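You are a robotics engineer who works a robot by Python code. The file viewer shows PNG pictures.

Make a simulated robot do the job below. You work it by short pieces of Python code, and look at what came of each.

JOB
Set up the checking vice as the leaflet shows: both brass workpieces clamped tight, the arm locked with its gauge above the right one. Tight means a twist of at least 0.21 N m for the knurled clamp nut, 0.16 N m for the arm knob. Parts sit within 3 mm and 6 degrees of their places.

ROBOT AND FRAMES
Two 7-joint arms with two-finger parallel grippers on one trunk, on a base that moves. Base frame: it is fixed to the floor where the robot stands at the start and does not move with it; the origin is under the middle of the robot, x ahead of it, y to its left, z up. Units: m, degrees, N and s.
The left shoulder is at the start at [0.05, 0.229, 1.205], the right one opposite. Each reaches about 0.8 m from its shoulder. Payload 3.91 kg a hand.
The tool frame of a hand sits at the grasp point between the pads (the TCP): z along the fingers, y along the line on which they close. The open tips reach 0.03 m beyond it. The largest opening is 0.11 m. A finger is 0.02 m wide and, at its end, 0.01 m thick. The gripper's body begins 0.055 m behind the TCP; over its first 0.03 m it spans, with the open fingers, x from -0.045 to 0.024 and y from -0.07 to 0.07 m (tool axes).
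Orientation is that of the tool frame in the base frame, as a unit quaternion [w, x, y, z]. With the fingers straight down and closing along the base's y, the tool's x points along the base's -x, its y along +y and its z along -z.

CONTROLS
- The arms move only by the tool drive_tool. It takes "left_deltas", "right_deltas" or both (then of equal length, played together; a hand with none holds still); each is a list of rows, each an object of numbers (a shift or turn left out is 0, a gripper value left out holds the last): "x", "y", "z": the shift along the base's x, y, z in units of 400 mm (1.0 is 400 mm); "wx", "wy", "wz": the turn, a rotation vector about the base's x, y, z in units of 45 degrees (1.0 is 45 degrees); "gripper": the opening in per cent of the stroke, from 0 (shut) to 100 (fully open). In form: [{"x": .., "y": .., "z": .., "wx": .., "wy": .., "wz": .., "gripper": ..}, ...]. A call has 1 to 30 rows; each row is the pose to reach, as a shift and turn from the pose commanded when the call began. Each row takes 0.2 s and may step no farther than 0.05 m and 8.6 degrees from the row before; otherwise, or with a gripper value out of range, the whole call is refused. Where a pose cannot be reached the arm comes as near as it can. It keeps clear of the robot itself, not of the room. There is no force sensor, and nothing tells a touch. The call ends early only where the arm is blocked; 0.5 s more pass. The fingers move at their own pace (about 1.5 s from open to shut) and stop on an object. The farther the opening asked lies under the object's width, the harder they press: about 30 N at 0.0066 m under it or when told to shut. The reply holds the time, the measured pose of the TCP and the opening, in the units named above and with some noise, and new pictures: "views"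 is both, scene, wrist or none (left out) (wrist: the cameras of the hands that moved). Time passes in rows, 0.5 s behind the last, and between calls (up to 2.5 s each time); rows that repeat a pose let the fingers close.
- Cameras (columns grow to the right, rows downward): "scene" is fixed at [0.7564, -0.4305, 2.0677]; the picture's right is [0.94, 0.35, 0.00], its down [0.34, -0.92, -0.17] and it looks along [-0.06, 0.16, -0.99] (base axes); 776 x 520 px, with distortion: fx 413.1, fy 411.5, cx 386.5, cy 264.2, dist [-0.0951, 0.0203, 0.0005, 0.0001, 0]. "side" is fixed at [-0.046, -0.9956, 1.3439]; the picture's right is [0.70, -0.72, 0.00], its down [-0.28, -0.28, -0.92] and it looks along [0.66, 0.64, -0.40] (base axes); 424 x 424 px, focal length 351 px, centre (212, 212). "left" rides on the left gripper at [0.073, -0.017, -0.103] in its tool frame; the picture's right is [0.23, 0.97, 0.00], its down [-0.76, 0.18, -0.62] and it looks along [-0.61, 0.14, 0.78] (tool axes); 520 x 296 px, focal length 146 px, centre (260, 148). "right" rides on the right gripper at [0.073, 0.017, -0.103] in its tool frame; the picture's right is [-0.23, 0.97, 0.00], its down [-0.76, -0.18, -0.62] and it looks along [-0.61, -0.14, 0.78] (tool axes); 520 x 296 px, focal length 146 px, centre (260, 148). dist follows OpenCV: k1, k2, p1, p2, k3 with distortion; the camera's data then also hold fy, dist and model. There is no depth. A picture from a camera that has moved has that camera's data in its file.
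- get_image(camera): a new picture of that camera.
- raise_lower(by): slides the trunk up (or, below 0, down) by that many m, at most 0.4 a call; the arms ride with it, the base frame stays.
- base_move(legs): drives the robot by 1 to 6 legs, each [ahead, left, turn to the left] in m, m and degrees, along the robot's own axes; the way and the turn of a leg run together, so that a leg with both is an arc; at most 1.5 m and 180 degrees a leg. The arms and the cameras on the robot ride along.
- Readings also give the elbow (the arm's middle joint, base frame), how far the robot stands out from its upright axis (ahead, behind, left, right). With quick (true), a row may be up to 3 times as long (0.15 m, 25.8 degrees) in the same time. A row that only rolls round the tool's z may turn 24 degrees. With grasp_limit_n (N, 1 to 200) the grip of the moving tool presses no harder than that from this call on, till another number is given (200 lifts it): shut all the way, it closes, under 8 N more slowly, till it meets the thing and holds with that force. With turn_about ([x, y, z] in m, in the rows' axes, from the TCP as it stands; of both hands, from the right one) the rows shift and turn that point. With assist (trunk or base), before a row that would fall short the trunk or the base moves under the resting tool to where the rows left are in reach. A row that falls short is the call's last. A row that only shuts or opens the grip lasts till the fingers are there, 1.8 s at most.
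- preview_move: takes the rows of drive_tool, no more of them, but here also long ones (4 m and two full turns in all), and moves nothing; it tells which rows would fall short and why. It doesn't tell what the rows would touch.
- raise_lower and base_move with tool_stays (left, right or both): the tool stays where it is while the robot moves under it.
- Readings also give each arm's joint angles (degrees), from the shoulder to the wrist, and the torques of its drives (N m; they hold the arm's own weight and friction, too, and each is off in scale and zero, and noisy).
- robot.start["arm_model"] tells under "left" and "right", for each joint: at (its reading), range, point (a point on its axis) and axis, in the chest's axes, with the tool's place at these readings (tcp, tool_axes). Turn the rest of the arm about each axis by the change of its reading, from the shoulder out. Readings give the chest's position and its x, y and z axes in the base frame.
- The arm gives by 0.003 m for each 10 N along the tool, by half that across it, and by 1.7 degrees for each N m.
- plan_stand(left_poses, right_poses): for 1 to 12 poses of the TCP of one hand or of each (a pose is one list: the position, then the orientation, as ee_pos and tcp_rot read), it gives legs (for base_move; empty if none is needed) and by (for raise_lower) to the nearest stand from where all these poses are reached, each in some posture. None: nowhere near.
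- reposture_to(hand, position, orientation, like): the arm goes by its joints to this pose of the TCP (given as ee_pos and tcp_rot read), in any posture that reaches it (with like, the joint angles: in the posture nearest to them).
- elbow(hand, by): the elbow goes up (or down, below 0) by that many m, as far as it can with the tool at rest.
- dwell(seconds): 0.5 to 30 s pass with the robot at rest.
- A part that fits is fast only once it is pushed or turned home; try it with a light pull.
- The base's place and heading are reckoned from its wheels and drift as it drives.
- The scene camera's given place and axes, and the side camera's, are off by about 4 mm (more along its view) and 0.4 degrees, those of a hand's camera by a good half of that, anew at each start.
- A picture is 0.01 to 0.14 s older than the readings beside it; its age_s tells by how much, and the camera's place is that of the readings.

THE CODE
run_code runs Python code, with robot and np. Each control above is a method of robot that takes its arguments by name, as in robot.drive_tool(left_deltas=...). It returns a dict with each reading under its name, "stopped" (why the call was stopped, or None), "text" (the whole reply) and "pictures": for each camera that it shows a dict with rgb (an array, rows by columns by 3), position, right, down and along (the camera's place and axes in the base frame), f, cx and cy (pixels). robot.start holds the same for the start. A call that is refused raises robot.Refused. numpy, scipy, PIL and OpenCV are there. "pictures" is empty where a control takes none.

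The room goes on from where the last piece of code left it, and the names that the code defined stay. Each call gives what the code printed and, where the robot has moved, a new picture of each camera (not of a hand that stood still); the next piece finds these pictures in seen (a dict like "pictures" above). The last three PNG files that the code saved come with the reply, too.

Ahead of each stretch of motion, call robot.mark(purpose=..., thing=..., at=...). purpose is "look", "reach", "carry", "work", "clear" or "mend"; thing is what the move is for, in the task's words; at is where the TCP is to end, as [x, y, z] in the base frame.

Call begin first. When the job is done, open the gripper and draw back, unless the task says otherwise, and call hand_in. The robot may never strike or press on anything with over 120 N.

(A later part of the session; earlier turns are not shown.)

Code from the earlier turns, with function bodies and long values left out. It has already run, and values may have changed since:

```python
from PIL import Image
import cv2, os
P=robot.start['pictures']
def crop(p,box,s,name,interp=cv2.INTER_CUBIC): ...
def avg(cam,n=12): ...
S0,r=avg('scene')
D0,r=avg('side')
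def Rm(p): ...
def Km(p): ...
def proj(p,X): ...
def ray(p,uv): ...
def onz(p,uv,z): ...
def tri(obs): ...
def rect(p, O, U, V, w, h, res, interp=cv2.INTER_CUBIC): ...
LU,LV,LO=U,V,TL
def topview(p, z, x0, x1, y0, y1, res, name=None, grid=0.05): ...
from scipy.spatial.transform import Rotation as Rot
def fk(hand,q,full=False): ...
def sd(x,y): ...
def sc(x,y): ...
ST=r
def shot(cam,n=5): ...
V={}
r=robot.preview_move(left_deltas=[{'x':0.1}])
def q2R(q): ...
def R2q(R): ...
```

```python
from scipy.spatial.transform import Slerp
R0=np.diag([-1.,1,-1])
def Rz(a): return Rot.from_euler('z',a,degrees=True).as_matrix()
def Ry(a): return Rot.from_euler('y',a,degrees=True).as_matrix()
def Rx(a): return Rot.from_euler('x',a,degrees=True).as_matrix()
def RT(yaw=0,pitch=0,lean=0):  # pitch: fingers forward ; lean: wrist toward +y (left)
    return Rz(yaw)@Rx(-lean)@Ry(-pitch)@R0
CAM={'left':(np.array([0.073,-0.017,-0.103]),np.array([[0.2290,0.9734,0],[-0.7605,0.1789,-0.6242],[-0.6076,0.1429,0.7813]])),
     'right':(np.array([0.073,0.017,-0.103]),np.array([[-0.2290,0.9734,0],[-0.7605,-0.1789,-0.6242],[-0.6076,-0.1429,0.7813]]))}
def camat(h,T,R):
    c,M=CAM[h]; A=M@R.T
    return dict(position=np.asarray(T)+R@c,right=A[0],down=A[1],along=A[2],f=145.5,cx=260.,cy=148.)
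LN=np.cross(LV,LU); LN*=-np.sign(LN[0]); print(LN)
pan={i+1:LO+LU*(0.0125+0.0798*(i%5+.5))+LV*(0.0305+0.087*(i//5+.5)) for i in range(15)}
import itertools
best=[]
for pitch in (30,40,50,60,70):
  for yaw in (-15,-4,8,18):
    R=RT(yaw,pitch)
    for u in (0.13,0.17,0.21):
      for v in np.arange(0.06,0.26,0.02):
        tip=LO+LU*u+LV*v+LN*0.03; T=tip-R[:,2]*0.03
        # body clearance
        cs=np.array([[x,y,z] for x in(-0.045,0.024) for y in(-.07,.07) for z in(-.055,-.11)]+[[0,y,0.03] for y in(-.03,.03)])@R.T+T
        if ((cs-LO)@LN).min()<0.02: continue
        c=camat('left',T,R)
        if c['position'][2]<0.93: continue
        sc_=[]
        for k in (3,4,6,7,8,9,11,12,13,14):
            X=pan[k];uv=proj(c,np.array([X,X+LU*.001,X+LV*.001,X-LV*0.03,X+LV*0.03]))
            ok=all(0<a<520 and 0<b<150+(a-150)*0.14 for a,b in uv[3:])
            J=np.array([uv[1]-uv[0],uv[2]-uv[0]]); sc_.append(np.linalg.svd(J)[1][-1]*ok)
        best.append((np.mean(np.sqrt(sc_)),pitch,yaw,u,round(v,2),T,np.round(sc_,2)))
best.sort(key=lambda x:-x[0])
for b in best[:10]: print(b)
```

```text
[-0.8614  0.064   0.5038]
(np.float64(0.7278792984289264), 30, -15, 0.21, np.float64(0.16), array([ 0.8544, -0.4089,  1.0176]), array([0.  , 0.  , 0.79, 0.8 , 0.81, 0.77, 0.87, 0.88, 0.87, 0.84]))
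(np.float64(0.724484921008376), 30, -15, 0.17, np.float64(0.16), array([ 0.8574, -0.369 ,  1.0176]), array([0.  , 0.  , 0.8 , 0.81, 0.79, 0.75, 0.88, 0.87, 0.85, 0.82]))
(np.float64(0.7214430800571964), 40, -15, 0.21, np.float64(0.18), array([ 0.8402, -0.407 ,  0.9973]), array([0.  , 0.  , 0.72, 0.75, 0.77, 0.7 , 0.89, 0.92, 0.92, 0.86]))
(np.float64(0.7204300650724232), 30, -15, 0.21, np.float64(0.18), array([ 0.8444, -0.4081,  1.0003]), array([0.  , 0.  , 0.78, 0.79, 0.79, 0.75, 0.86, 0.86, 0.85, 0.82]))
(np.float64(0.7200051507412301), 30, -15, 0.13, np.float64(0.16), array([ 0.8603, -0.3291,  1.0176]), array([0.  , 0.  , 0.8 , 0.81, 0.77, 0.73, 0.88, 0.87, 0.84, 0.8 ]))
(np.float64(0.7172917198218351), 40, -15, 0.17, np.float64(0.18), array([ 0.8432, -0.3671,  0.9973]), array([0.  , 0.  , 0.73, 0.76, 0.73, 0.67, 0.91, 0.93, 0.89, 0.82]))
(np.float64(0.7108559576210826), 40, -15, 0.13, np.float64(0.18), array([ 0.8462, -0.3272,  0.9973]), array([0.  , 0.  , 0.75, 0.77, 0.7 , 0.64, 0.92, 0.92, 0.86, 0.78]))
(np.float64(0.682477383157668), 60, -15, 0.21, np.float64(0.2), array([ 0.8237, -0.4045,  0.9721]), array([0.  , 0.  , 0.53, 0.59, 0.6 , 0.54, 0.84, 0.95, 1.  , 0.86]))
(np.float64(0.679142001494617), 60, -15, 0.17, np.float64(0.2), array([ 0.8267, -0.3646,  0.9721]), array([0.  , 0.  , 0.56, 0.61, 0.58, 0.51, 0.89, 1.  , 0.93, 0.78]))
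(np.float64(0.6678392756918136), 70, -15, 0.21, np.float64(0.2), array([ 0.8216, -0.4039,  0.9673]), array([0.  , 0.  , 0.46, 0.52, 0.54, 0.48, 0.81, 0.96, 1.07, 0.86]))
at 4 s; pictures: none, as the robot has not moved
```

```python
def orth(M): u,s,vt=np.linalg.svd(M); return u@vt
def tool_from_cam(h,p):
    c,M=CAM[h]; R=orth(Rm(p).T@M); return p['position']-R@c,R
def meas(h,rd,p=None):
    Ts=[np.array(rd[h+'_ee_pos'])];Rs=[q2R(rd[h+'_tcp_rot'])]
    if p is not None:
        T,R=tool_from_cam(h,p);Ts.append(T);Rs.append(R)
    return np.mean(Ts,0),orth(np.mean(Rs,0))
CMD={}
for h,k in(('left','L0'),('right','R0')):
    T,R=meas(h,ST,V[k]); CMD[h]=[T,R,100.]
    V[k]['T']=T;V[k]['R']=R
LOG=[]
def ang(Ra,Rb): return np.degrees(np.linalg.norm(Rot.from_matrix(Rb@Ra.T).as_rotvec()))
def W(T=None,R=None,g=None,v=0.04,w=7.5,b=0.03): return dict(T=None if T is None else np.array(T,float),R=R,g=g,v=v,w=w,b=b)
def path(start,wps,ease=True):
    # start=[T,R,g]; returns list of (T,R,g); corners are rounded within b
    Ts=[np.array(start[0],float)];Rs=[start[1]];gs=[start[2]];dur=[]
    for w in wps:
        T=Ts[-1] if w['T'] is None else w['T'];R=Rs[-1] if w['R'] is None else w['R'];g=gs[-1] if w['g'] is None else w['g']
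        rv=Rot.from_matrix(Rs[-1].T@R).as_rotvec()
        dur.append(max(np.linalg.norm(T-Ts[-1])/w['v'],np.degrees(np.linalg.norm(rv))/w['w'],0.5))
        Ts.append(T);Rs.append(R);gs.append(g)
    t=np.r_[0,np.cumsum(dur)];Ts=np.array(Ts);sl=Slerp(t,Rot.from_matrix(np.array(Rs)))
    def pos(s):
        p=np.array([np.interp(s,t,Ts[:,k]) for k in range(3)])
        for i in range(1,len(t)-1):
            b=wps[i-1]['b']
            if b<=0: continue
            va=(Ts[i]-Ts[i-1])/dur[i-1];vb=(Ts[i+1]-Ts[i])/dur[i]
            h=min(b/max(np.linalg.norm(va),np.linalg.norm(vb),1e-9),dur[i-1]/2,dur[i]/2)
            d=abs(s-t[i])
            if d<h: p=p+(vb-va)*(h-d)**2/(4*h)
        return p
    tot=t[-1]
    e=1.0 if (ease and tot>2) else 0.
    n=int(np.ceil(tot+e-1e-6)); out=[]
    for k in range(1,n+1):
        x=k/n*(tot+e)
        if e==0: s=x
        elif x<e: s=x*x/(2*e)
        elif x>tot: s=tot-(tot+e-x)**2/(2*e)
        else: s=x-e/2
        s=min(max(s,0),tot)
        out.append((pos(s),sl(s).as_matrix(),float(np.interp(s,t,gs))))
    return out
def torows(c,poses):
    rows=[]
    for T,R,g in poses:
        d=(T-c[0])/0.4;w=np.degrees(Rot.from_matrix(R@c[1].T).as_rotvec())/45
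        rows.append(dict(x=float(d[0]),y=float(d[1]),z=float(d[2]),wx=float(w[0]),wy=float(w[1]),wz=float(w[2]),gripper=float(np.clip(g,0,100))))
    return rows
def prev(h,poses,start=None):
    if len(poses)>30:
        idx=np.unique(np.round(np.linspace(0,len(poses)-1,30)).astype(int)); poses=[poses[i] for i in idx]
    return robot.preview_move(**{h+'_deltas':torows(CMD[h],poses)})['text']
def play(d,verbose=True,**kw):
    # d: hand -> list of poses
    global ST
    n=max(len(v) for v in d.values()); d={h:list(v)+[v[-1]]*(n-len(v)) for h,v in d.items()}
    nc=int(np.ceil(n/30)); m=int(np.ceil(n/nc))
    for i in range(0,n,m):
        a={h+'_deltas':torows(CMD[h],v[i:i+m]) for h,v in d.items()}
        r=robot.drive_tool(**a,**kw); ST=r
        for h,v in d.items(): CMD[h]=list(v[i:i+m][-1])
        LOG.append((r,{h:list(CMD[h]) for h in CMD}))
        if r['stopped']: print('STOPPED',r['stopped']); print(r['text']); break
    if verbose:
        for h in d: rep(h)
    return r
def rep(h):
    r=ST;T=np.array(r[h+'_ee_pos']);R=q2R(r[h+'_tcp_rot'])
    print(h,'t',r['clock'],'pos',T,'err mm',np.round((T-CMD[h][0])*1000,1),'rot err',np.round(np.degrees(Rot.from_matrix(R@CMD[h][1].T).as_rotvec()),2),'grip',r[h+'_grip_width'])
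    print('   q',r[h+'_joint angles'],'tau',r[h+'_joint torques'],'elbow',r[h+'_elbow'],'chest',r['chest position'])
def go(h,wps,check=True,**kw):
    ps=path(CMD[h],wps)
    if check:
        t=prev(h,ps)
        if 'every row is in reach' not in t: print('NOT MOVED:',t); return None
    return play({h:ps},**kw)
def snap(h,name,n=6):
    q=shot(h,n); V[name]=q
    if h in CMD:
        q['Tc'],q['Rc'],q['g']=CMD[h][0].copy(),CMD[h][1].copy(),ST[h+'_grip_width']; q['T'],q['R']=meas(h,ST,q); q['rd']=ST
    return q
robot.mark(purpose="look",thing="leaflet",at=[0.872,-0.39,1.085])
go('left',[W([0.872,-0.39,1.085],RT(-12,35),g=60)])
q=snap('left','L1')
a=rect(q,LO-0.01*LU-0.01*LV,LU,LV,0.44,0.32,0.0003);Image.fromarray(a).save('a.png')
```

```text
left t 6.1 pos [ 0.8726 -0.3919  1.0843] err mm [ 0.6 -1.9 -0.7] rot err [0.17 0.34 0.12] grip 0.0665
   q [99.2, 8.7, -98.3, 68.2, -108.1, 66.6, -121.8] tau [15.82, -0.87, 5.58, -0.67, -0.45, -0.37, -0.03] elbow [0.615, -0.109, 1.2533] chest [0.2397, -0.3377, 1.2058]
at 6 s; pictures: scene, left, side, a.png
```

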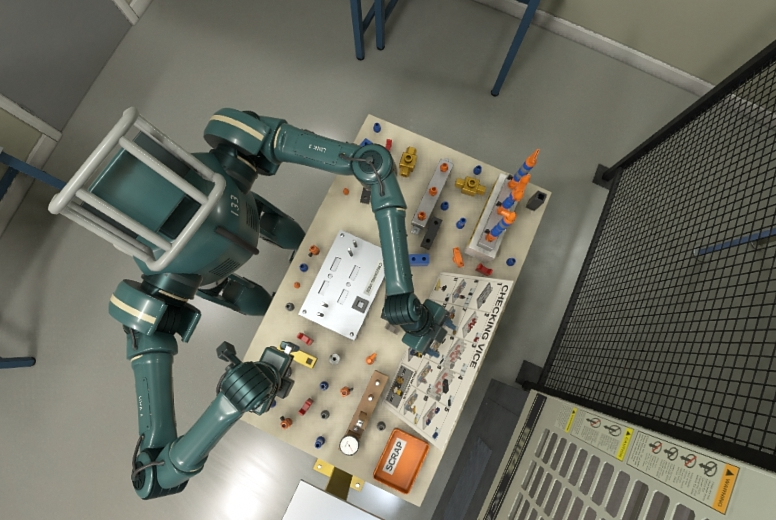

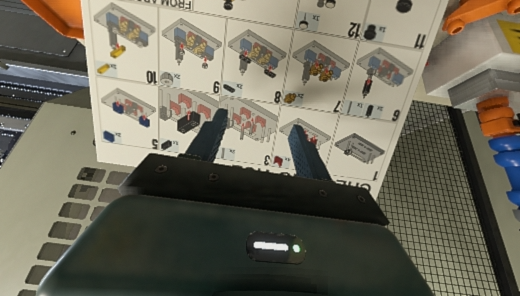

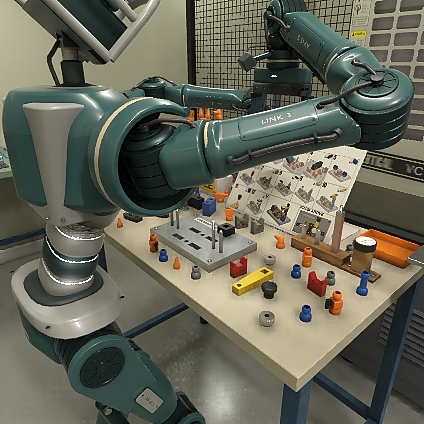

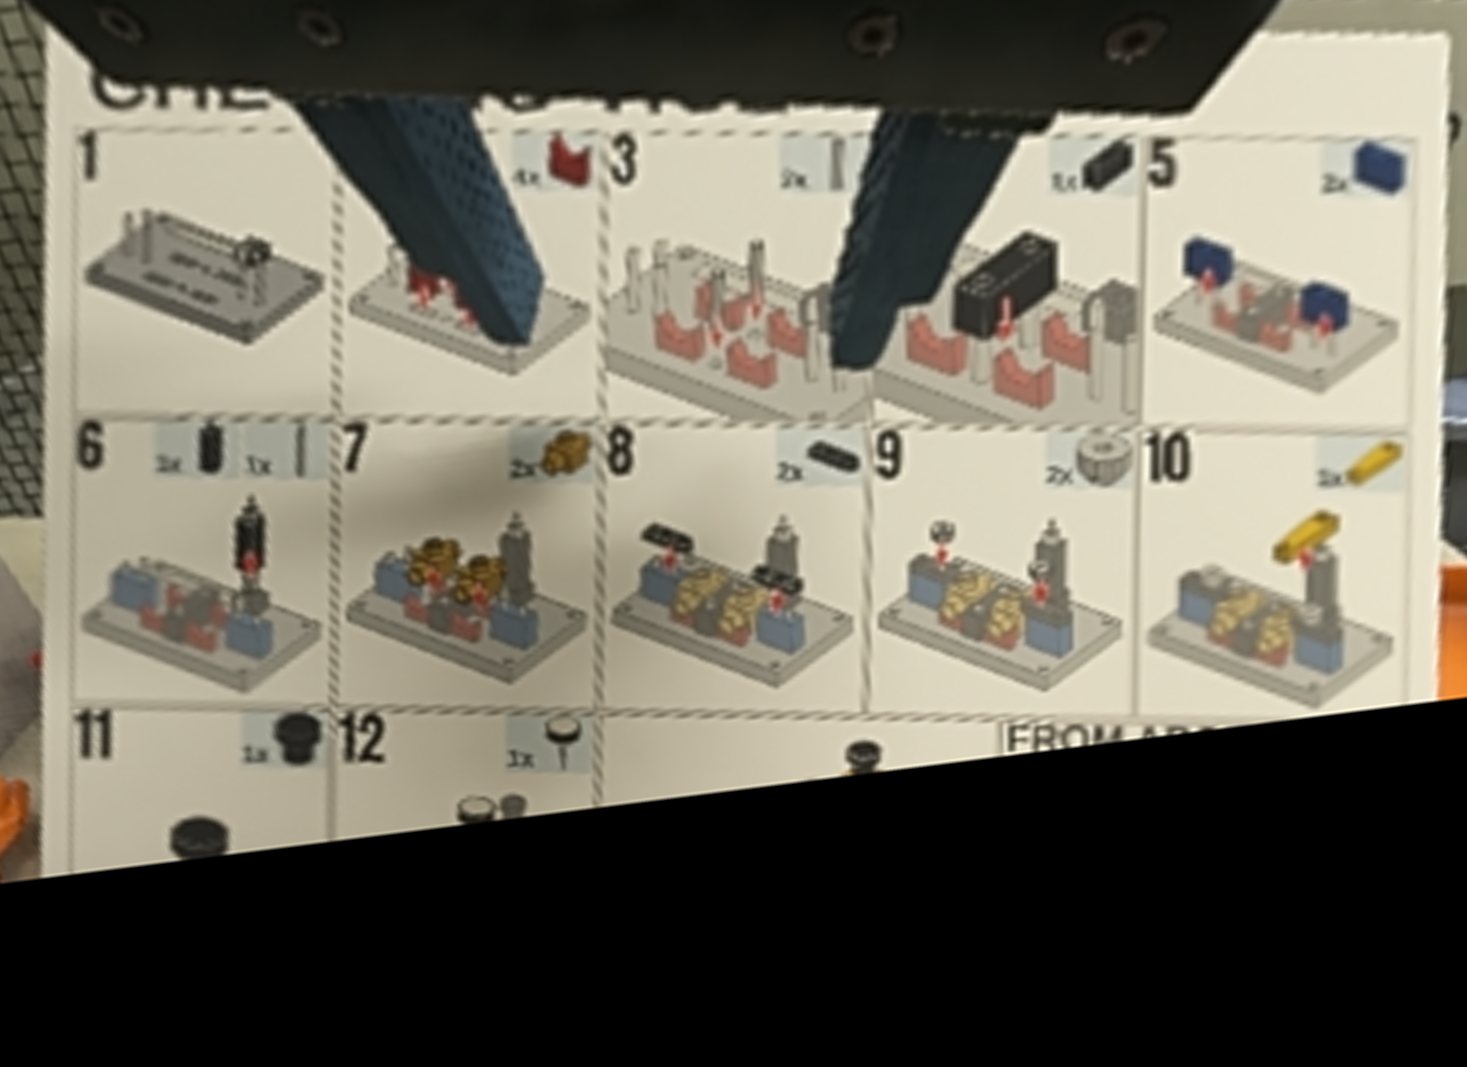

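```python
robot.mark(purpose="look",thing="leaflet",at=[0.842,-0.35,1.005])
go('left',[W([0.842,-0.35,1.005],RT(-12,32),g=32)])
q=snap('left','L2')
a=rect(q,LO-0.01*LU+0.10*LV,LU,LV,0.44,0.21,0.00028);Image.fromarray(a).save('a.png')
a=rect(q,LO+0.17*LU+0.2*LV,LU,LV,0.25,0.1,0.00016);Image.fromarray(a).save('b.png')
```

```text
left t 7.4 pos [ 0.8409 -0.3496  1.0058] err mm [-1.1  0.4  0.8] rot err [ 0.   -0.24 -0.18] grip 0.0354
   q [93.8, 17.5, -102.9, 81.7, -114.4, 63.0, -114.0] tau [14.6, -1.44, 5.97, -0.26, -0.47, -0.27, -0.01] elbow [0.6155, -0.0638, 1.2202] chest [0.2397, -0.3377, 1.2058]
at 7 s; pictures: scene, left, side, a.png, b.png
```

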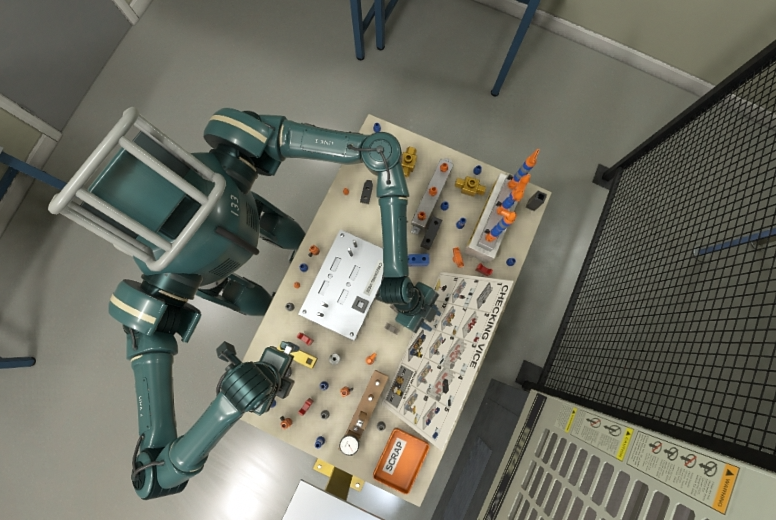

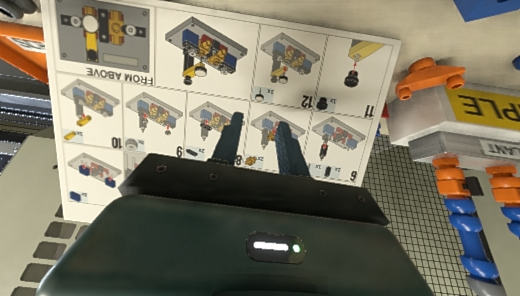

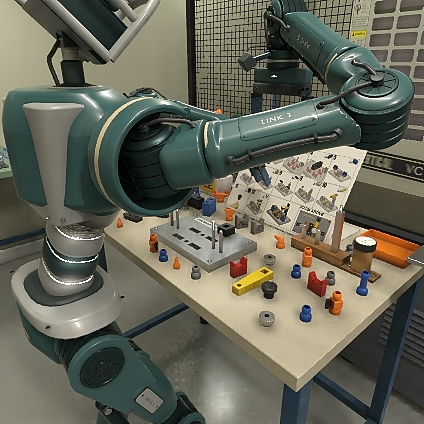

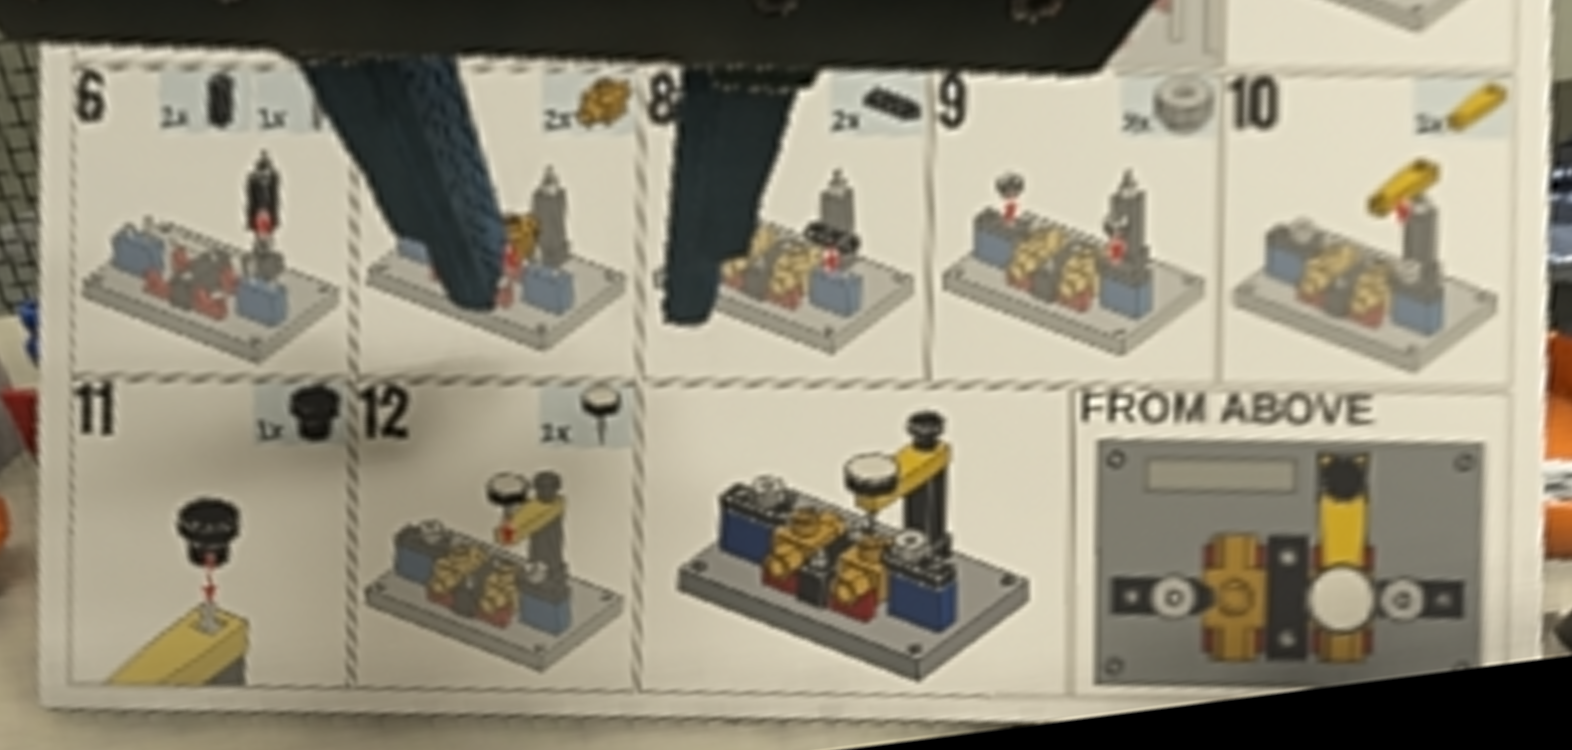

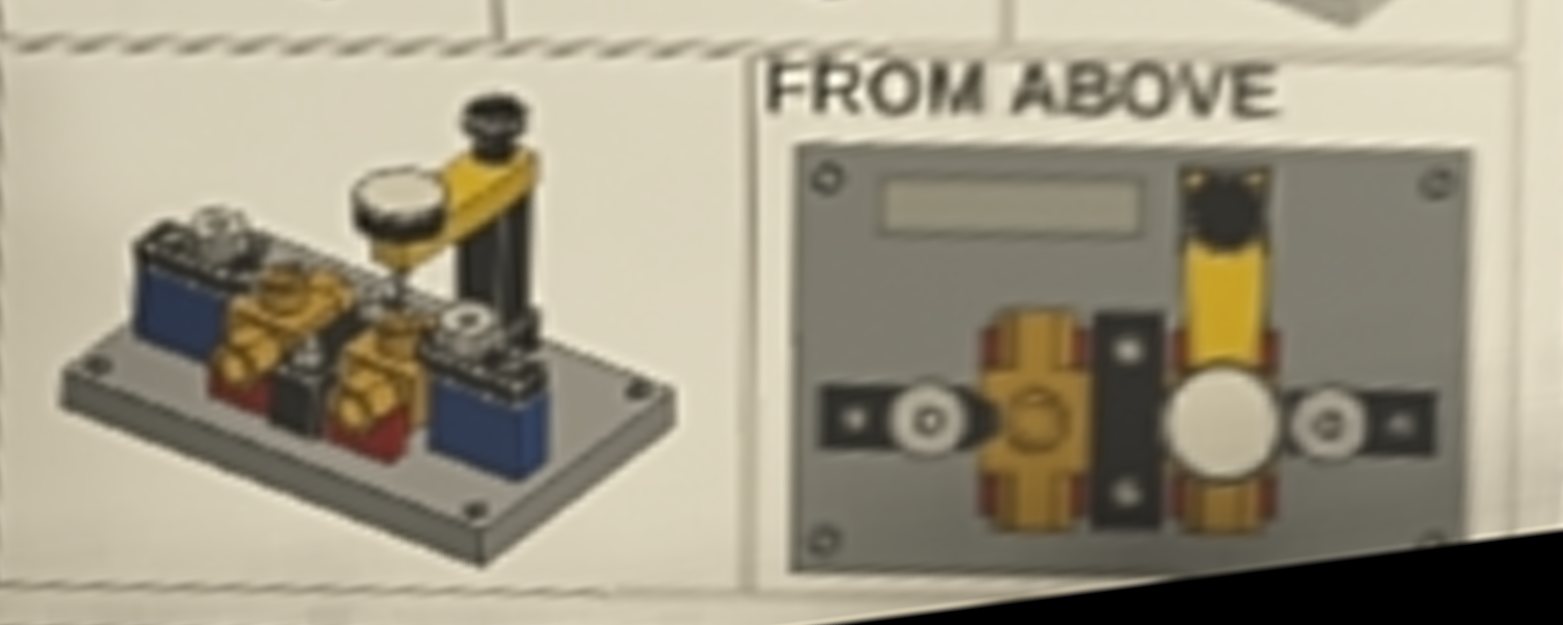

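```python
robot.mark(purpose="reach",thing="red V-block (far one)",at=[0.852,-0.158,0.99])
go('left',[W([0.852,-0.158,0.99],RT(-4.5,22),g=32)])
q=snap('left','L3')
crop(q,(100,0,440,190),4.5,'a.png',cv2.INTER_LANCZOS4)
s=snap('scene','S3'); crop(s,(380,170,540,330),7,'b.png',cv2.INTER_LANCZOS4)
```

```text
left t 9.0 pos [ 0.8527 -0.1555  0.9867] err mm [ 0.7  2.5 -3.3] rot err [-0.18 -0.5  -0.08] grip 0.0354
   q [93.3, 41.1, -102.8, 84.7, -103.2, 63.8, -131.6] tau [14.38, -1.71, 6.12, 0.44, -0.39, -0.24, 0.05] elbow [0.5679, 0.0543, 1.2166] chest [0.2397, -0.3376, 1.2058]
at 9 s; pictures: scene, left, side, a.png, b.png
```

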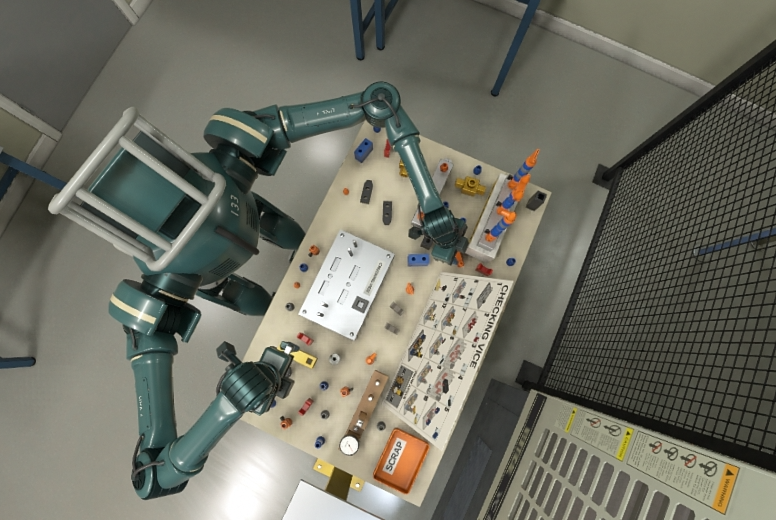

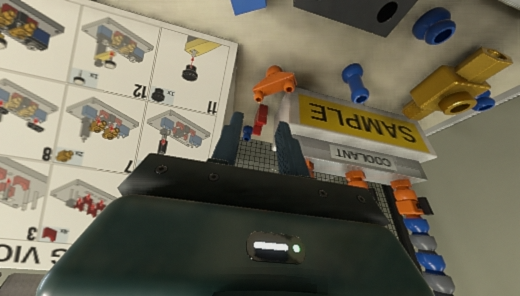

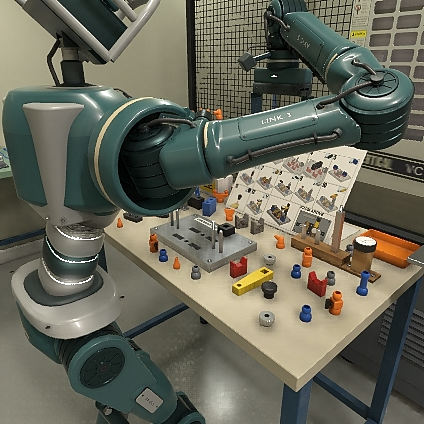

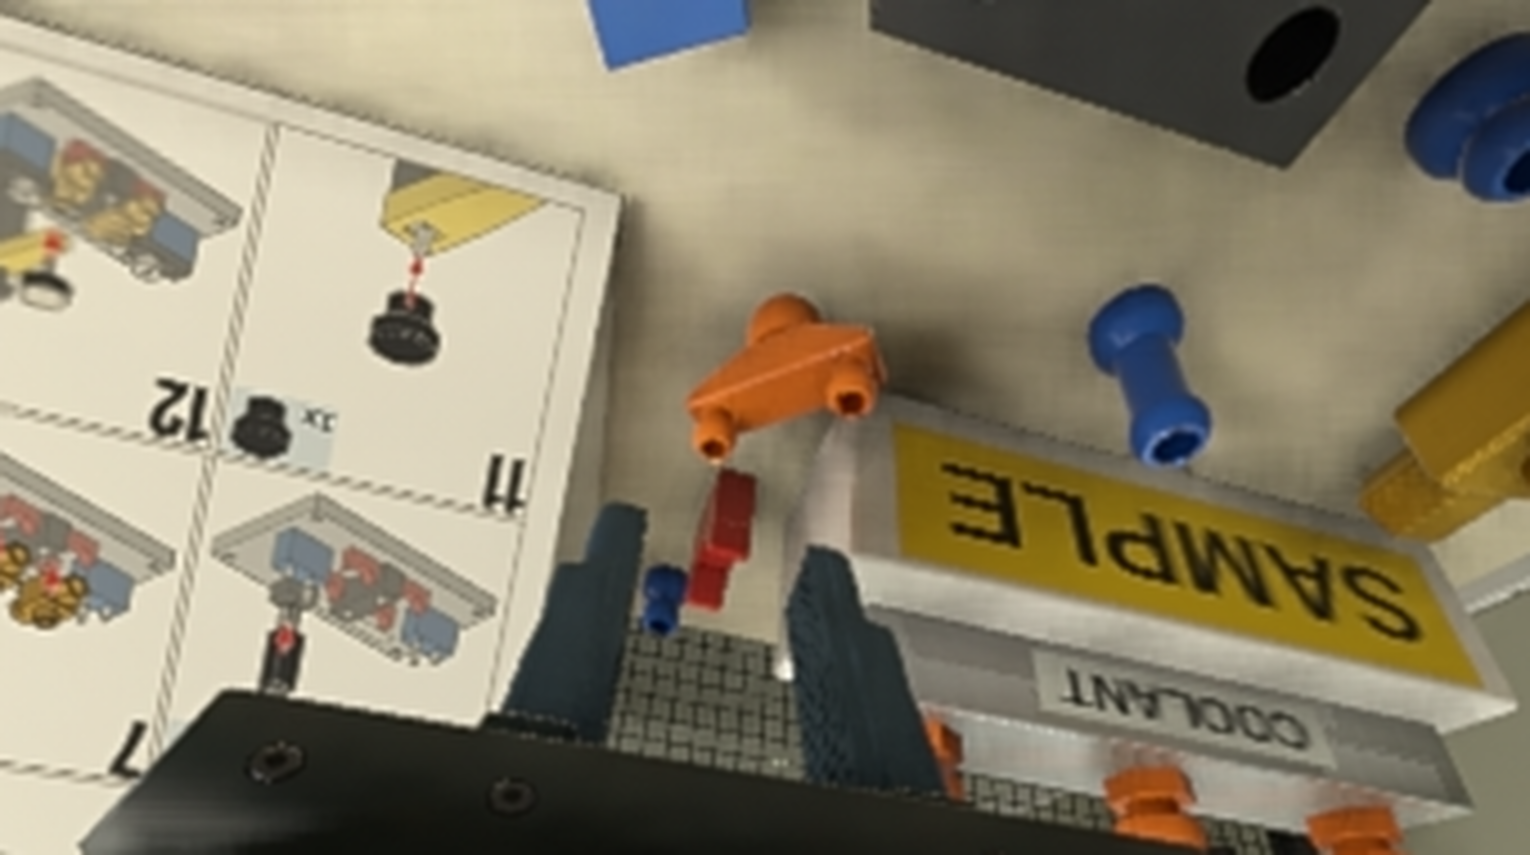

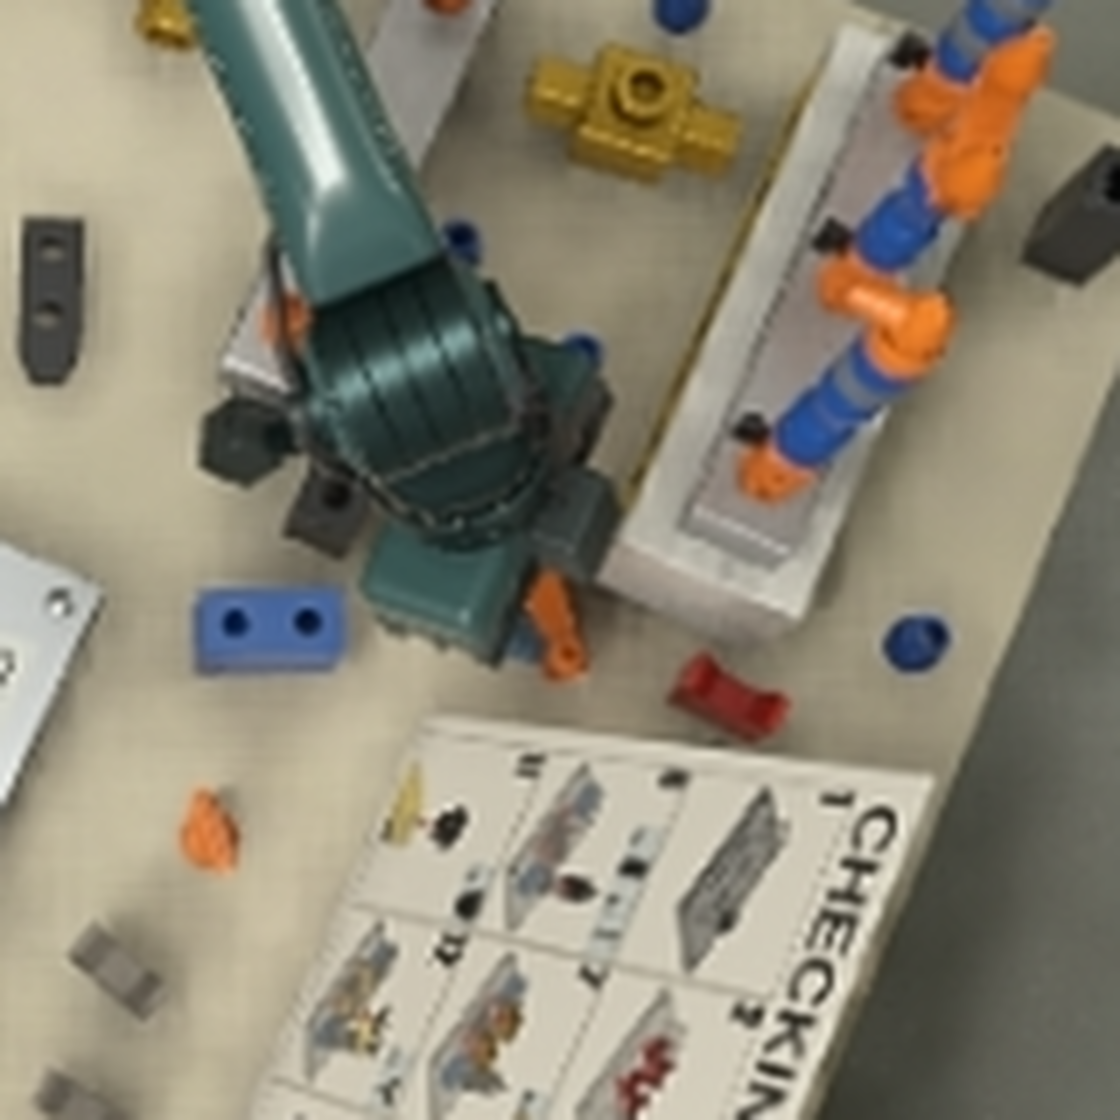

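```python
CH=dict(p=np.array([0.2392,-0.3374,1.2053]),R=Rz(-4.67))
def fkb(h,rd,ch=None):
    ch=ch or CH
    T,R=fk(h,rd[h+'_joint angles']); return ch['p']+ch['R']@T,ch['R']@R
for k in('L1','L2','L3'):
    q=V[k];rd=q['rd'];Tf,Rf=fkb('left',rd);Tc,Rc=tool_from_cam('left',q)
    rv=lambda R:np.round(np.degrees(Rot.from_matrix(R@q['Rc'].T).as_rotvec()),2)
    print(k,'read',np.round((np.array(rd['left_ee_pos'])-q['Tc'])*1e3,1),rv(q2R(rd['left_tcp_rot'])),'cam',np.round((Tc-q['Tc'])*1e3,1),rv(Rc),'fk',np.round((Tf-q['Tc'])*1e3,1),rv(Rf))
    print('   right',rd['right_ee_pos'],rd['right_joint angles'],rd['chest position'],rd['robot x, y, heading'])
def zoom(p,box,s,name=None,marks=(),lines=(),tick=10,gain=1.0):
    x0,y0,x1,y1=box
    im=p.get('rgbf',p['rgb']).astype(np.float32)
    if gain!=1: im=255*(np.clip(im,0,255)/255)**(1/gain)
    u=(np.arange(int((x1-x0)*s))/s+x0).astype(np.float32);v=(np.arange(int((y1-y0)*s))/s+y0).astype(np.float32)
    a=np.clip(cv2.remap(im,*np.meshgrid(u,v),cv2.INTER_CUBIC),0,255).astype(np.uint8).copy()
    f=lambda uv:(int(round((uv[0]-x0)*s*16)),int(round((uv[1]-y0)*s*16)))
    for L in lines:
        col=(0,255,0)
        if isinstance(L,tuple): L,col=L
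        for i in range(len(L)-1):
            if np.all(np.abs(L[i])<5000) and np.all(np.abs(L[i+1])<5000): cv2.line(a,f(L[i]),f(L[i+1]),col,1,cv2.LINE_AA,4)
    for m in marks:
        col=(255,0,255)
        if isinstance(m,tuple) and len(m)==2 and not np.isscalar(m[0]): m,col=m
        for mm in np.atleast_2d(m):
            if np.all(np.abs(mm)<5000): cv2.circle(a,f(mm),20,col,-1,cv2.LINE_AA,4)
    if name: Image.fromarray(a).save(name)
    return a
zoom(V['L3'],(220,50,320,160),10,'a.png',gain=1.3)
zoom(V['L2'],(350,0,520,240),5,'b.png',gain=1.3)
zoom(V['L1'],(370,0,520,200),6,'c.png',gain=1.3);
```

```text
L1 read [ 0.6 -1.9 -0.7] [0.17 0.34 0.12] cam [ 0.7 -3.8  1.3] [ 0.24  0.22 -0.07] fk [ 1.5 -1.8 -0.6] [0.13 0.17 0.12]
   right [0.5783, -0.577, 1.2295] [110.2, 50.7, -72.0, 111.7, -63.5, 115.1, -110.8] [0.2397, -0.3377, 1.2058] [0.2343, -0.3414, -4.7]
L2 read [-1.1  0.4  0.8] [ 0.   -0.24 -0.18] cam [-2.8 -0.5  0. ] [ 0.02 -0.15 -0.04] fk [ 0.2  0.2 -0.7] [ 0.03 -0.22  0.07]
   right [0.5788, -0.5783, 1.2295] [110.2, 50.7, -72.0, 111.7, -63.5, 115.1, -110.8] [0.2397, -0.3377, 1.2058] [0.2343, -0.3414, -4.7]
L3 read [ 0.7  2.5 -3.3] [-0.18 -0.5  -0.08] cam [ 1.3  0.9 -1.1] [-0.17 -0.34 -0.25] fk [ 2.2  1.9 -3.2] [-0.19 -0.38 -0.13]
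   right [0.5787, -0.5782, 1.2295] [110.2, 50.7, -72.0, 111.7, -63.5, 115.1, -110.8] [0.2397, -0.3376, 1.2058] [0.2343, -0.3414, -4.7]
at 9 s; pictures: a.png, b.png, c.png
```

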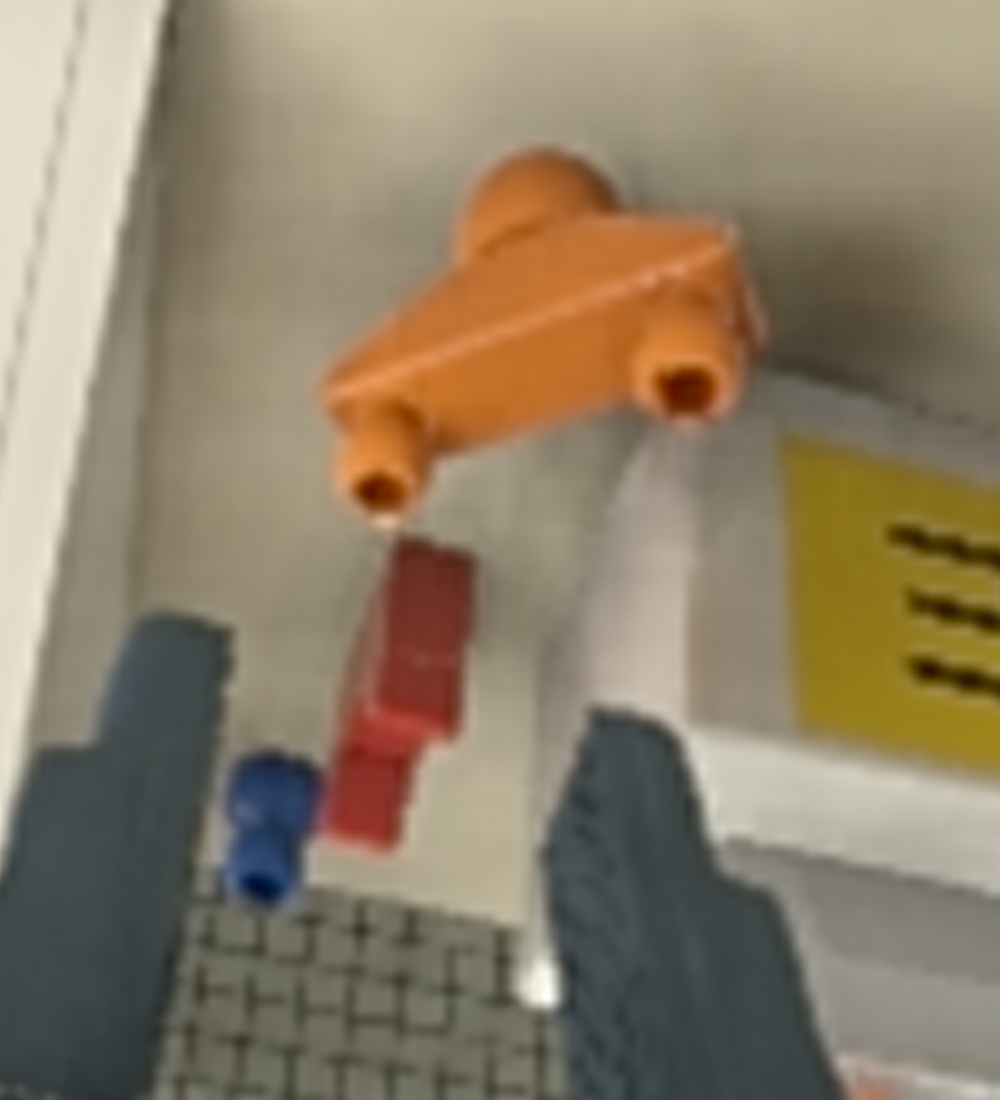

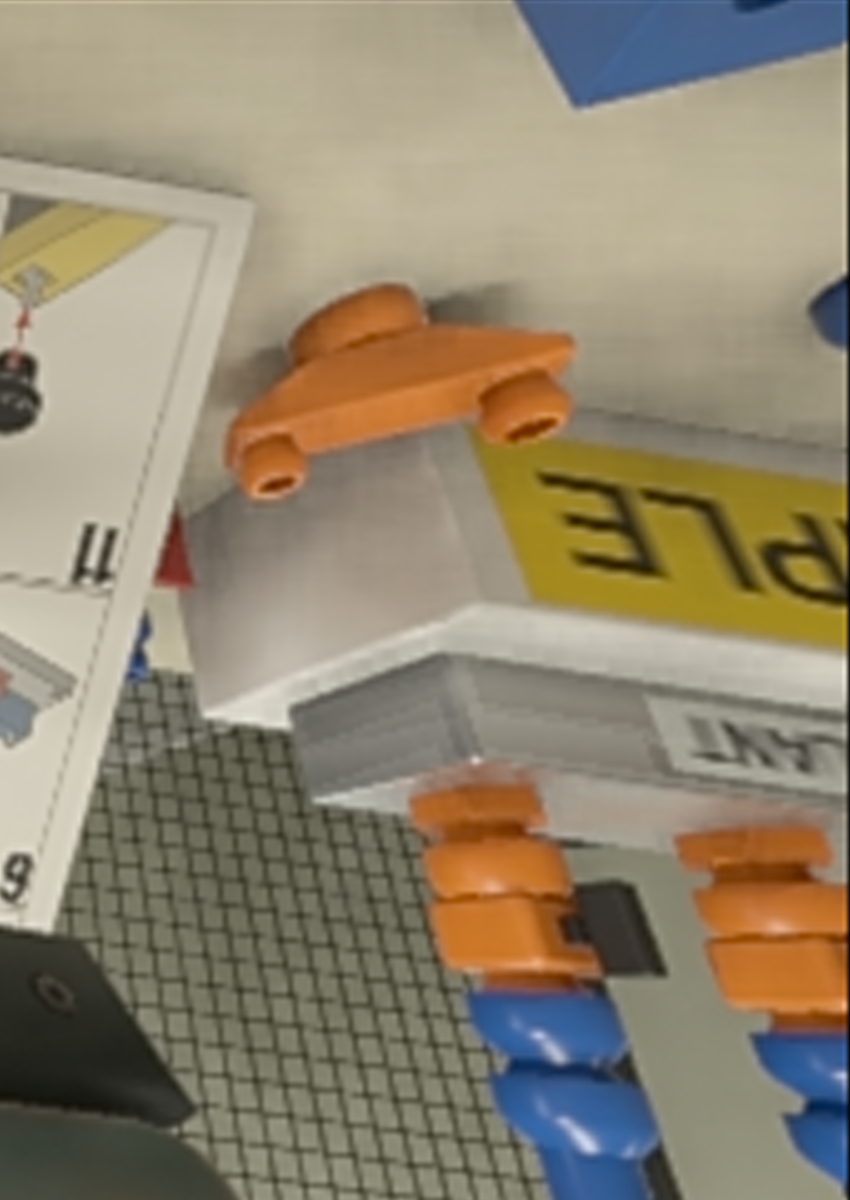

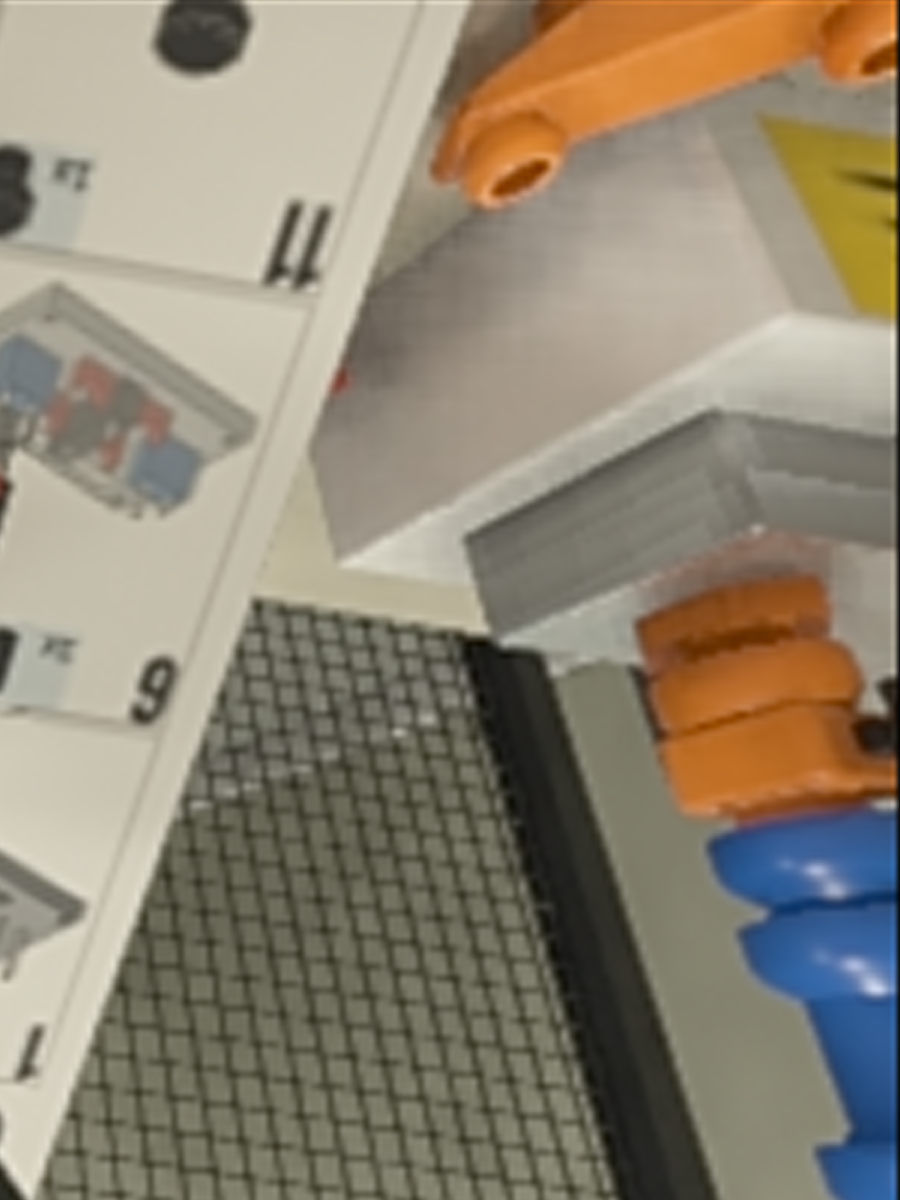

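```python
for h,k in(('left','L0'),('right','R0')):
    V[k]['rd']=LOG0=None
RD0=dict(left_ee_pos=[0.6417,-0.2327,1.1576],left_tcp_rot=[0.001,0.04,0.999,0.0],right_ee_pos=[0.5783,-0.577,1.2295],right_tcp_rot=[0.0,0.041,0.999,0.001])
RD0['left_joint angles']=[111.6,39.8,-88.9,109.9,-69.1,98.2,-108.2];RD0['right_joint angles']=[110.25,50.65,-72.0,111.65,-63.45,115.15,-110.8]
V['L0']['rd']=RD0;V['R0']['rd']=RD0;V['S0']=S0;V['D0']=D0
# leaflet patch matching via rectified views
res=0.0005;O=LO-0.01*LU-0.01*LV
RV={k:rect(V[k],O,LU,LV,0.44,0.32,res) for k in('L0','L1','L2','L3','R0','S0','D0')}
def hp(a,s=1.2):
    g=a.astype(np.float32); return cv2.GaussianBlur(g,(0,0),s)-cv2.GaussianBlur(g,(0,0),8)
def valid(k):
    a=RV[k].astype(float); g=cv2.GaussianBlur(a.mean(2),(0,0),5); 
    dark=((a[...,0]<60)&(a[...,2]>=a[...,0]-5)).astype(np.uint8); dark=cv2.morphologyEx(dark,cv2.MORPH_OPEN,np.ones((31,31)))
    return cv2.dilate(dark,np.ones((25,25)))==0
OBS={}
def match(ka,kb,c,r=30,sr=22,s=1.2):
    x,y=c;A=hp(RV[ka],s)[y-r:y+r+1,x-r:x+r+1];B=hp(RV[kb],s)[max(y-r-sr,0):y+r+sr+1,max(x-r-sr,0):x+r+sr+1]
    m=cv2.matchTemplate(B,A,cv2.TM_CCOEFF_NORMED);j,i=np.unravel_index(m.argmax(),m.shape)
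    if not(0<i<m.shape[1]-1 and 0<j<m.shape[0]-1): return None
    dx=0.5*(m[j,i-1]-m[j,i+1])/(m[j,i-1]-2*m[j,i]+m[j,i+1]);dy=0.5*(m[j-1,i]-m[j+1,i])/(m[j-1,i]-2*m[j,i]+m[j+1,i])
    return np.array([max(x-r-sr,0)+i+dx+r,max(y-r-sr,0)+j+dy+r]),m[j,i]
VA={k:valid(k) for k in RV}
cs=[]
for i in range(15):
    u=0.0125+0.0798*(i%5);v=0.0305+0.087*(i//5)
    for du,dv in((0.008,0.012),(0.066,0.012),(0.04,0.053)): cs.append((int((u+du+0.01)/res),int((v+dv+0.01)/res)))
for n,c in enumerate(cs):
    x,y=c; ok=[k for k in('L2','L1','L3','L0','R0','S0','D0') if VA[k][y-30:y+31,x-30:x+31].all()]
    if len(ok)<2: continue
    ref=ok[0];o={ref:proj(V[ref],O+LU*x*res+LV*y*res)}
    for k in ok[1:]:
        m=match(ref,k,c,s=1.5 if k in('L1','L2','L3') else 3)
        if m and m[1]>0.7: o[k]=proj(V[k],O+LU*m[0][0]*res+LV*m[0][1]*res)
    if len(o)>1: OBS['lf%d'%n]=o
print(len(OBS),{k:sum(k in o for o in OBS.values()) for k in RV})
zoom(V['L0'],(135,0,305,105),8,'a.png');zoom(V['R0'],(290,0,450,95),9,'b.png');zoom(S0,(290,220,405,345),9,'c.png');
```

```text
44 {'L0': 12, 'L1': 25, 'L2': 25, 'L3': 12, 'R0': 11, 'S0': 44, 'D0': 44}
at 9 s; pictures: a.png, b.png, c.png
```

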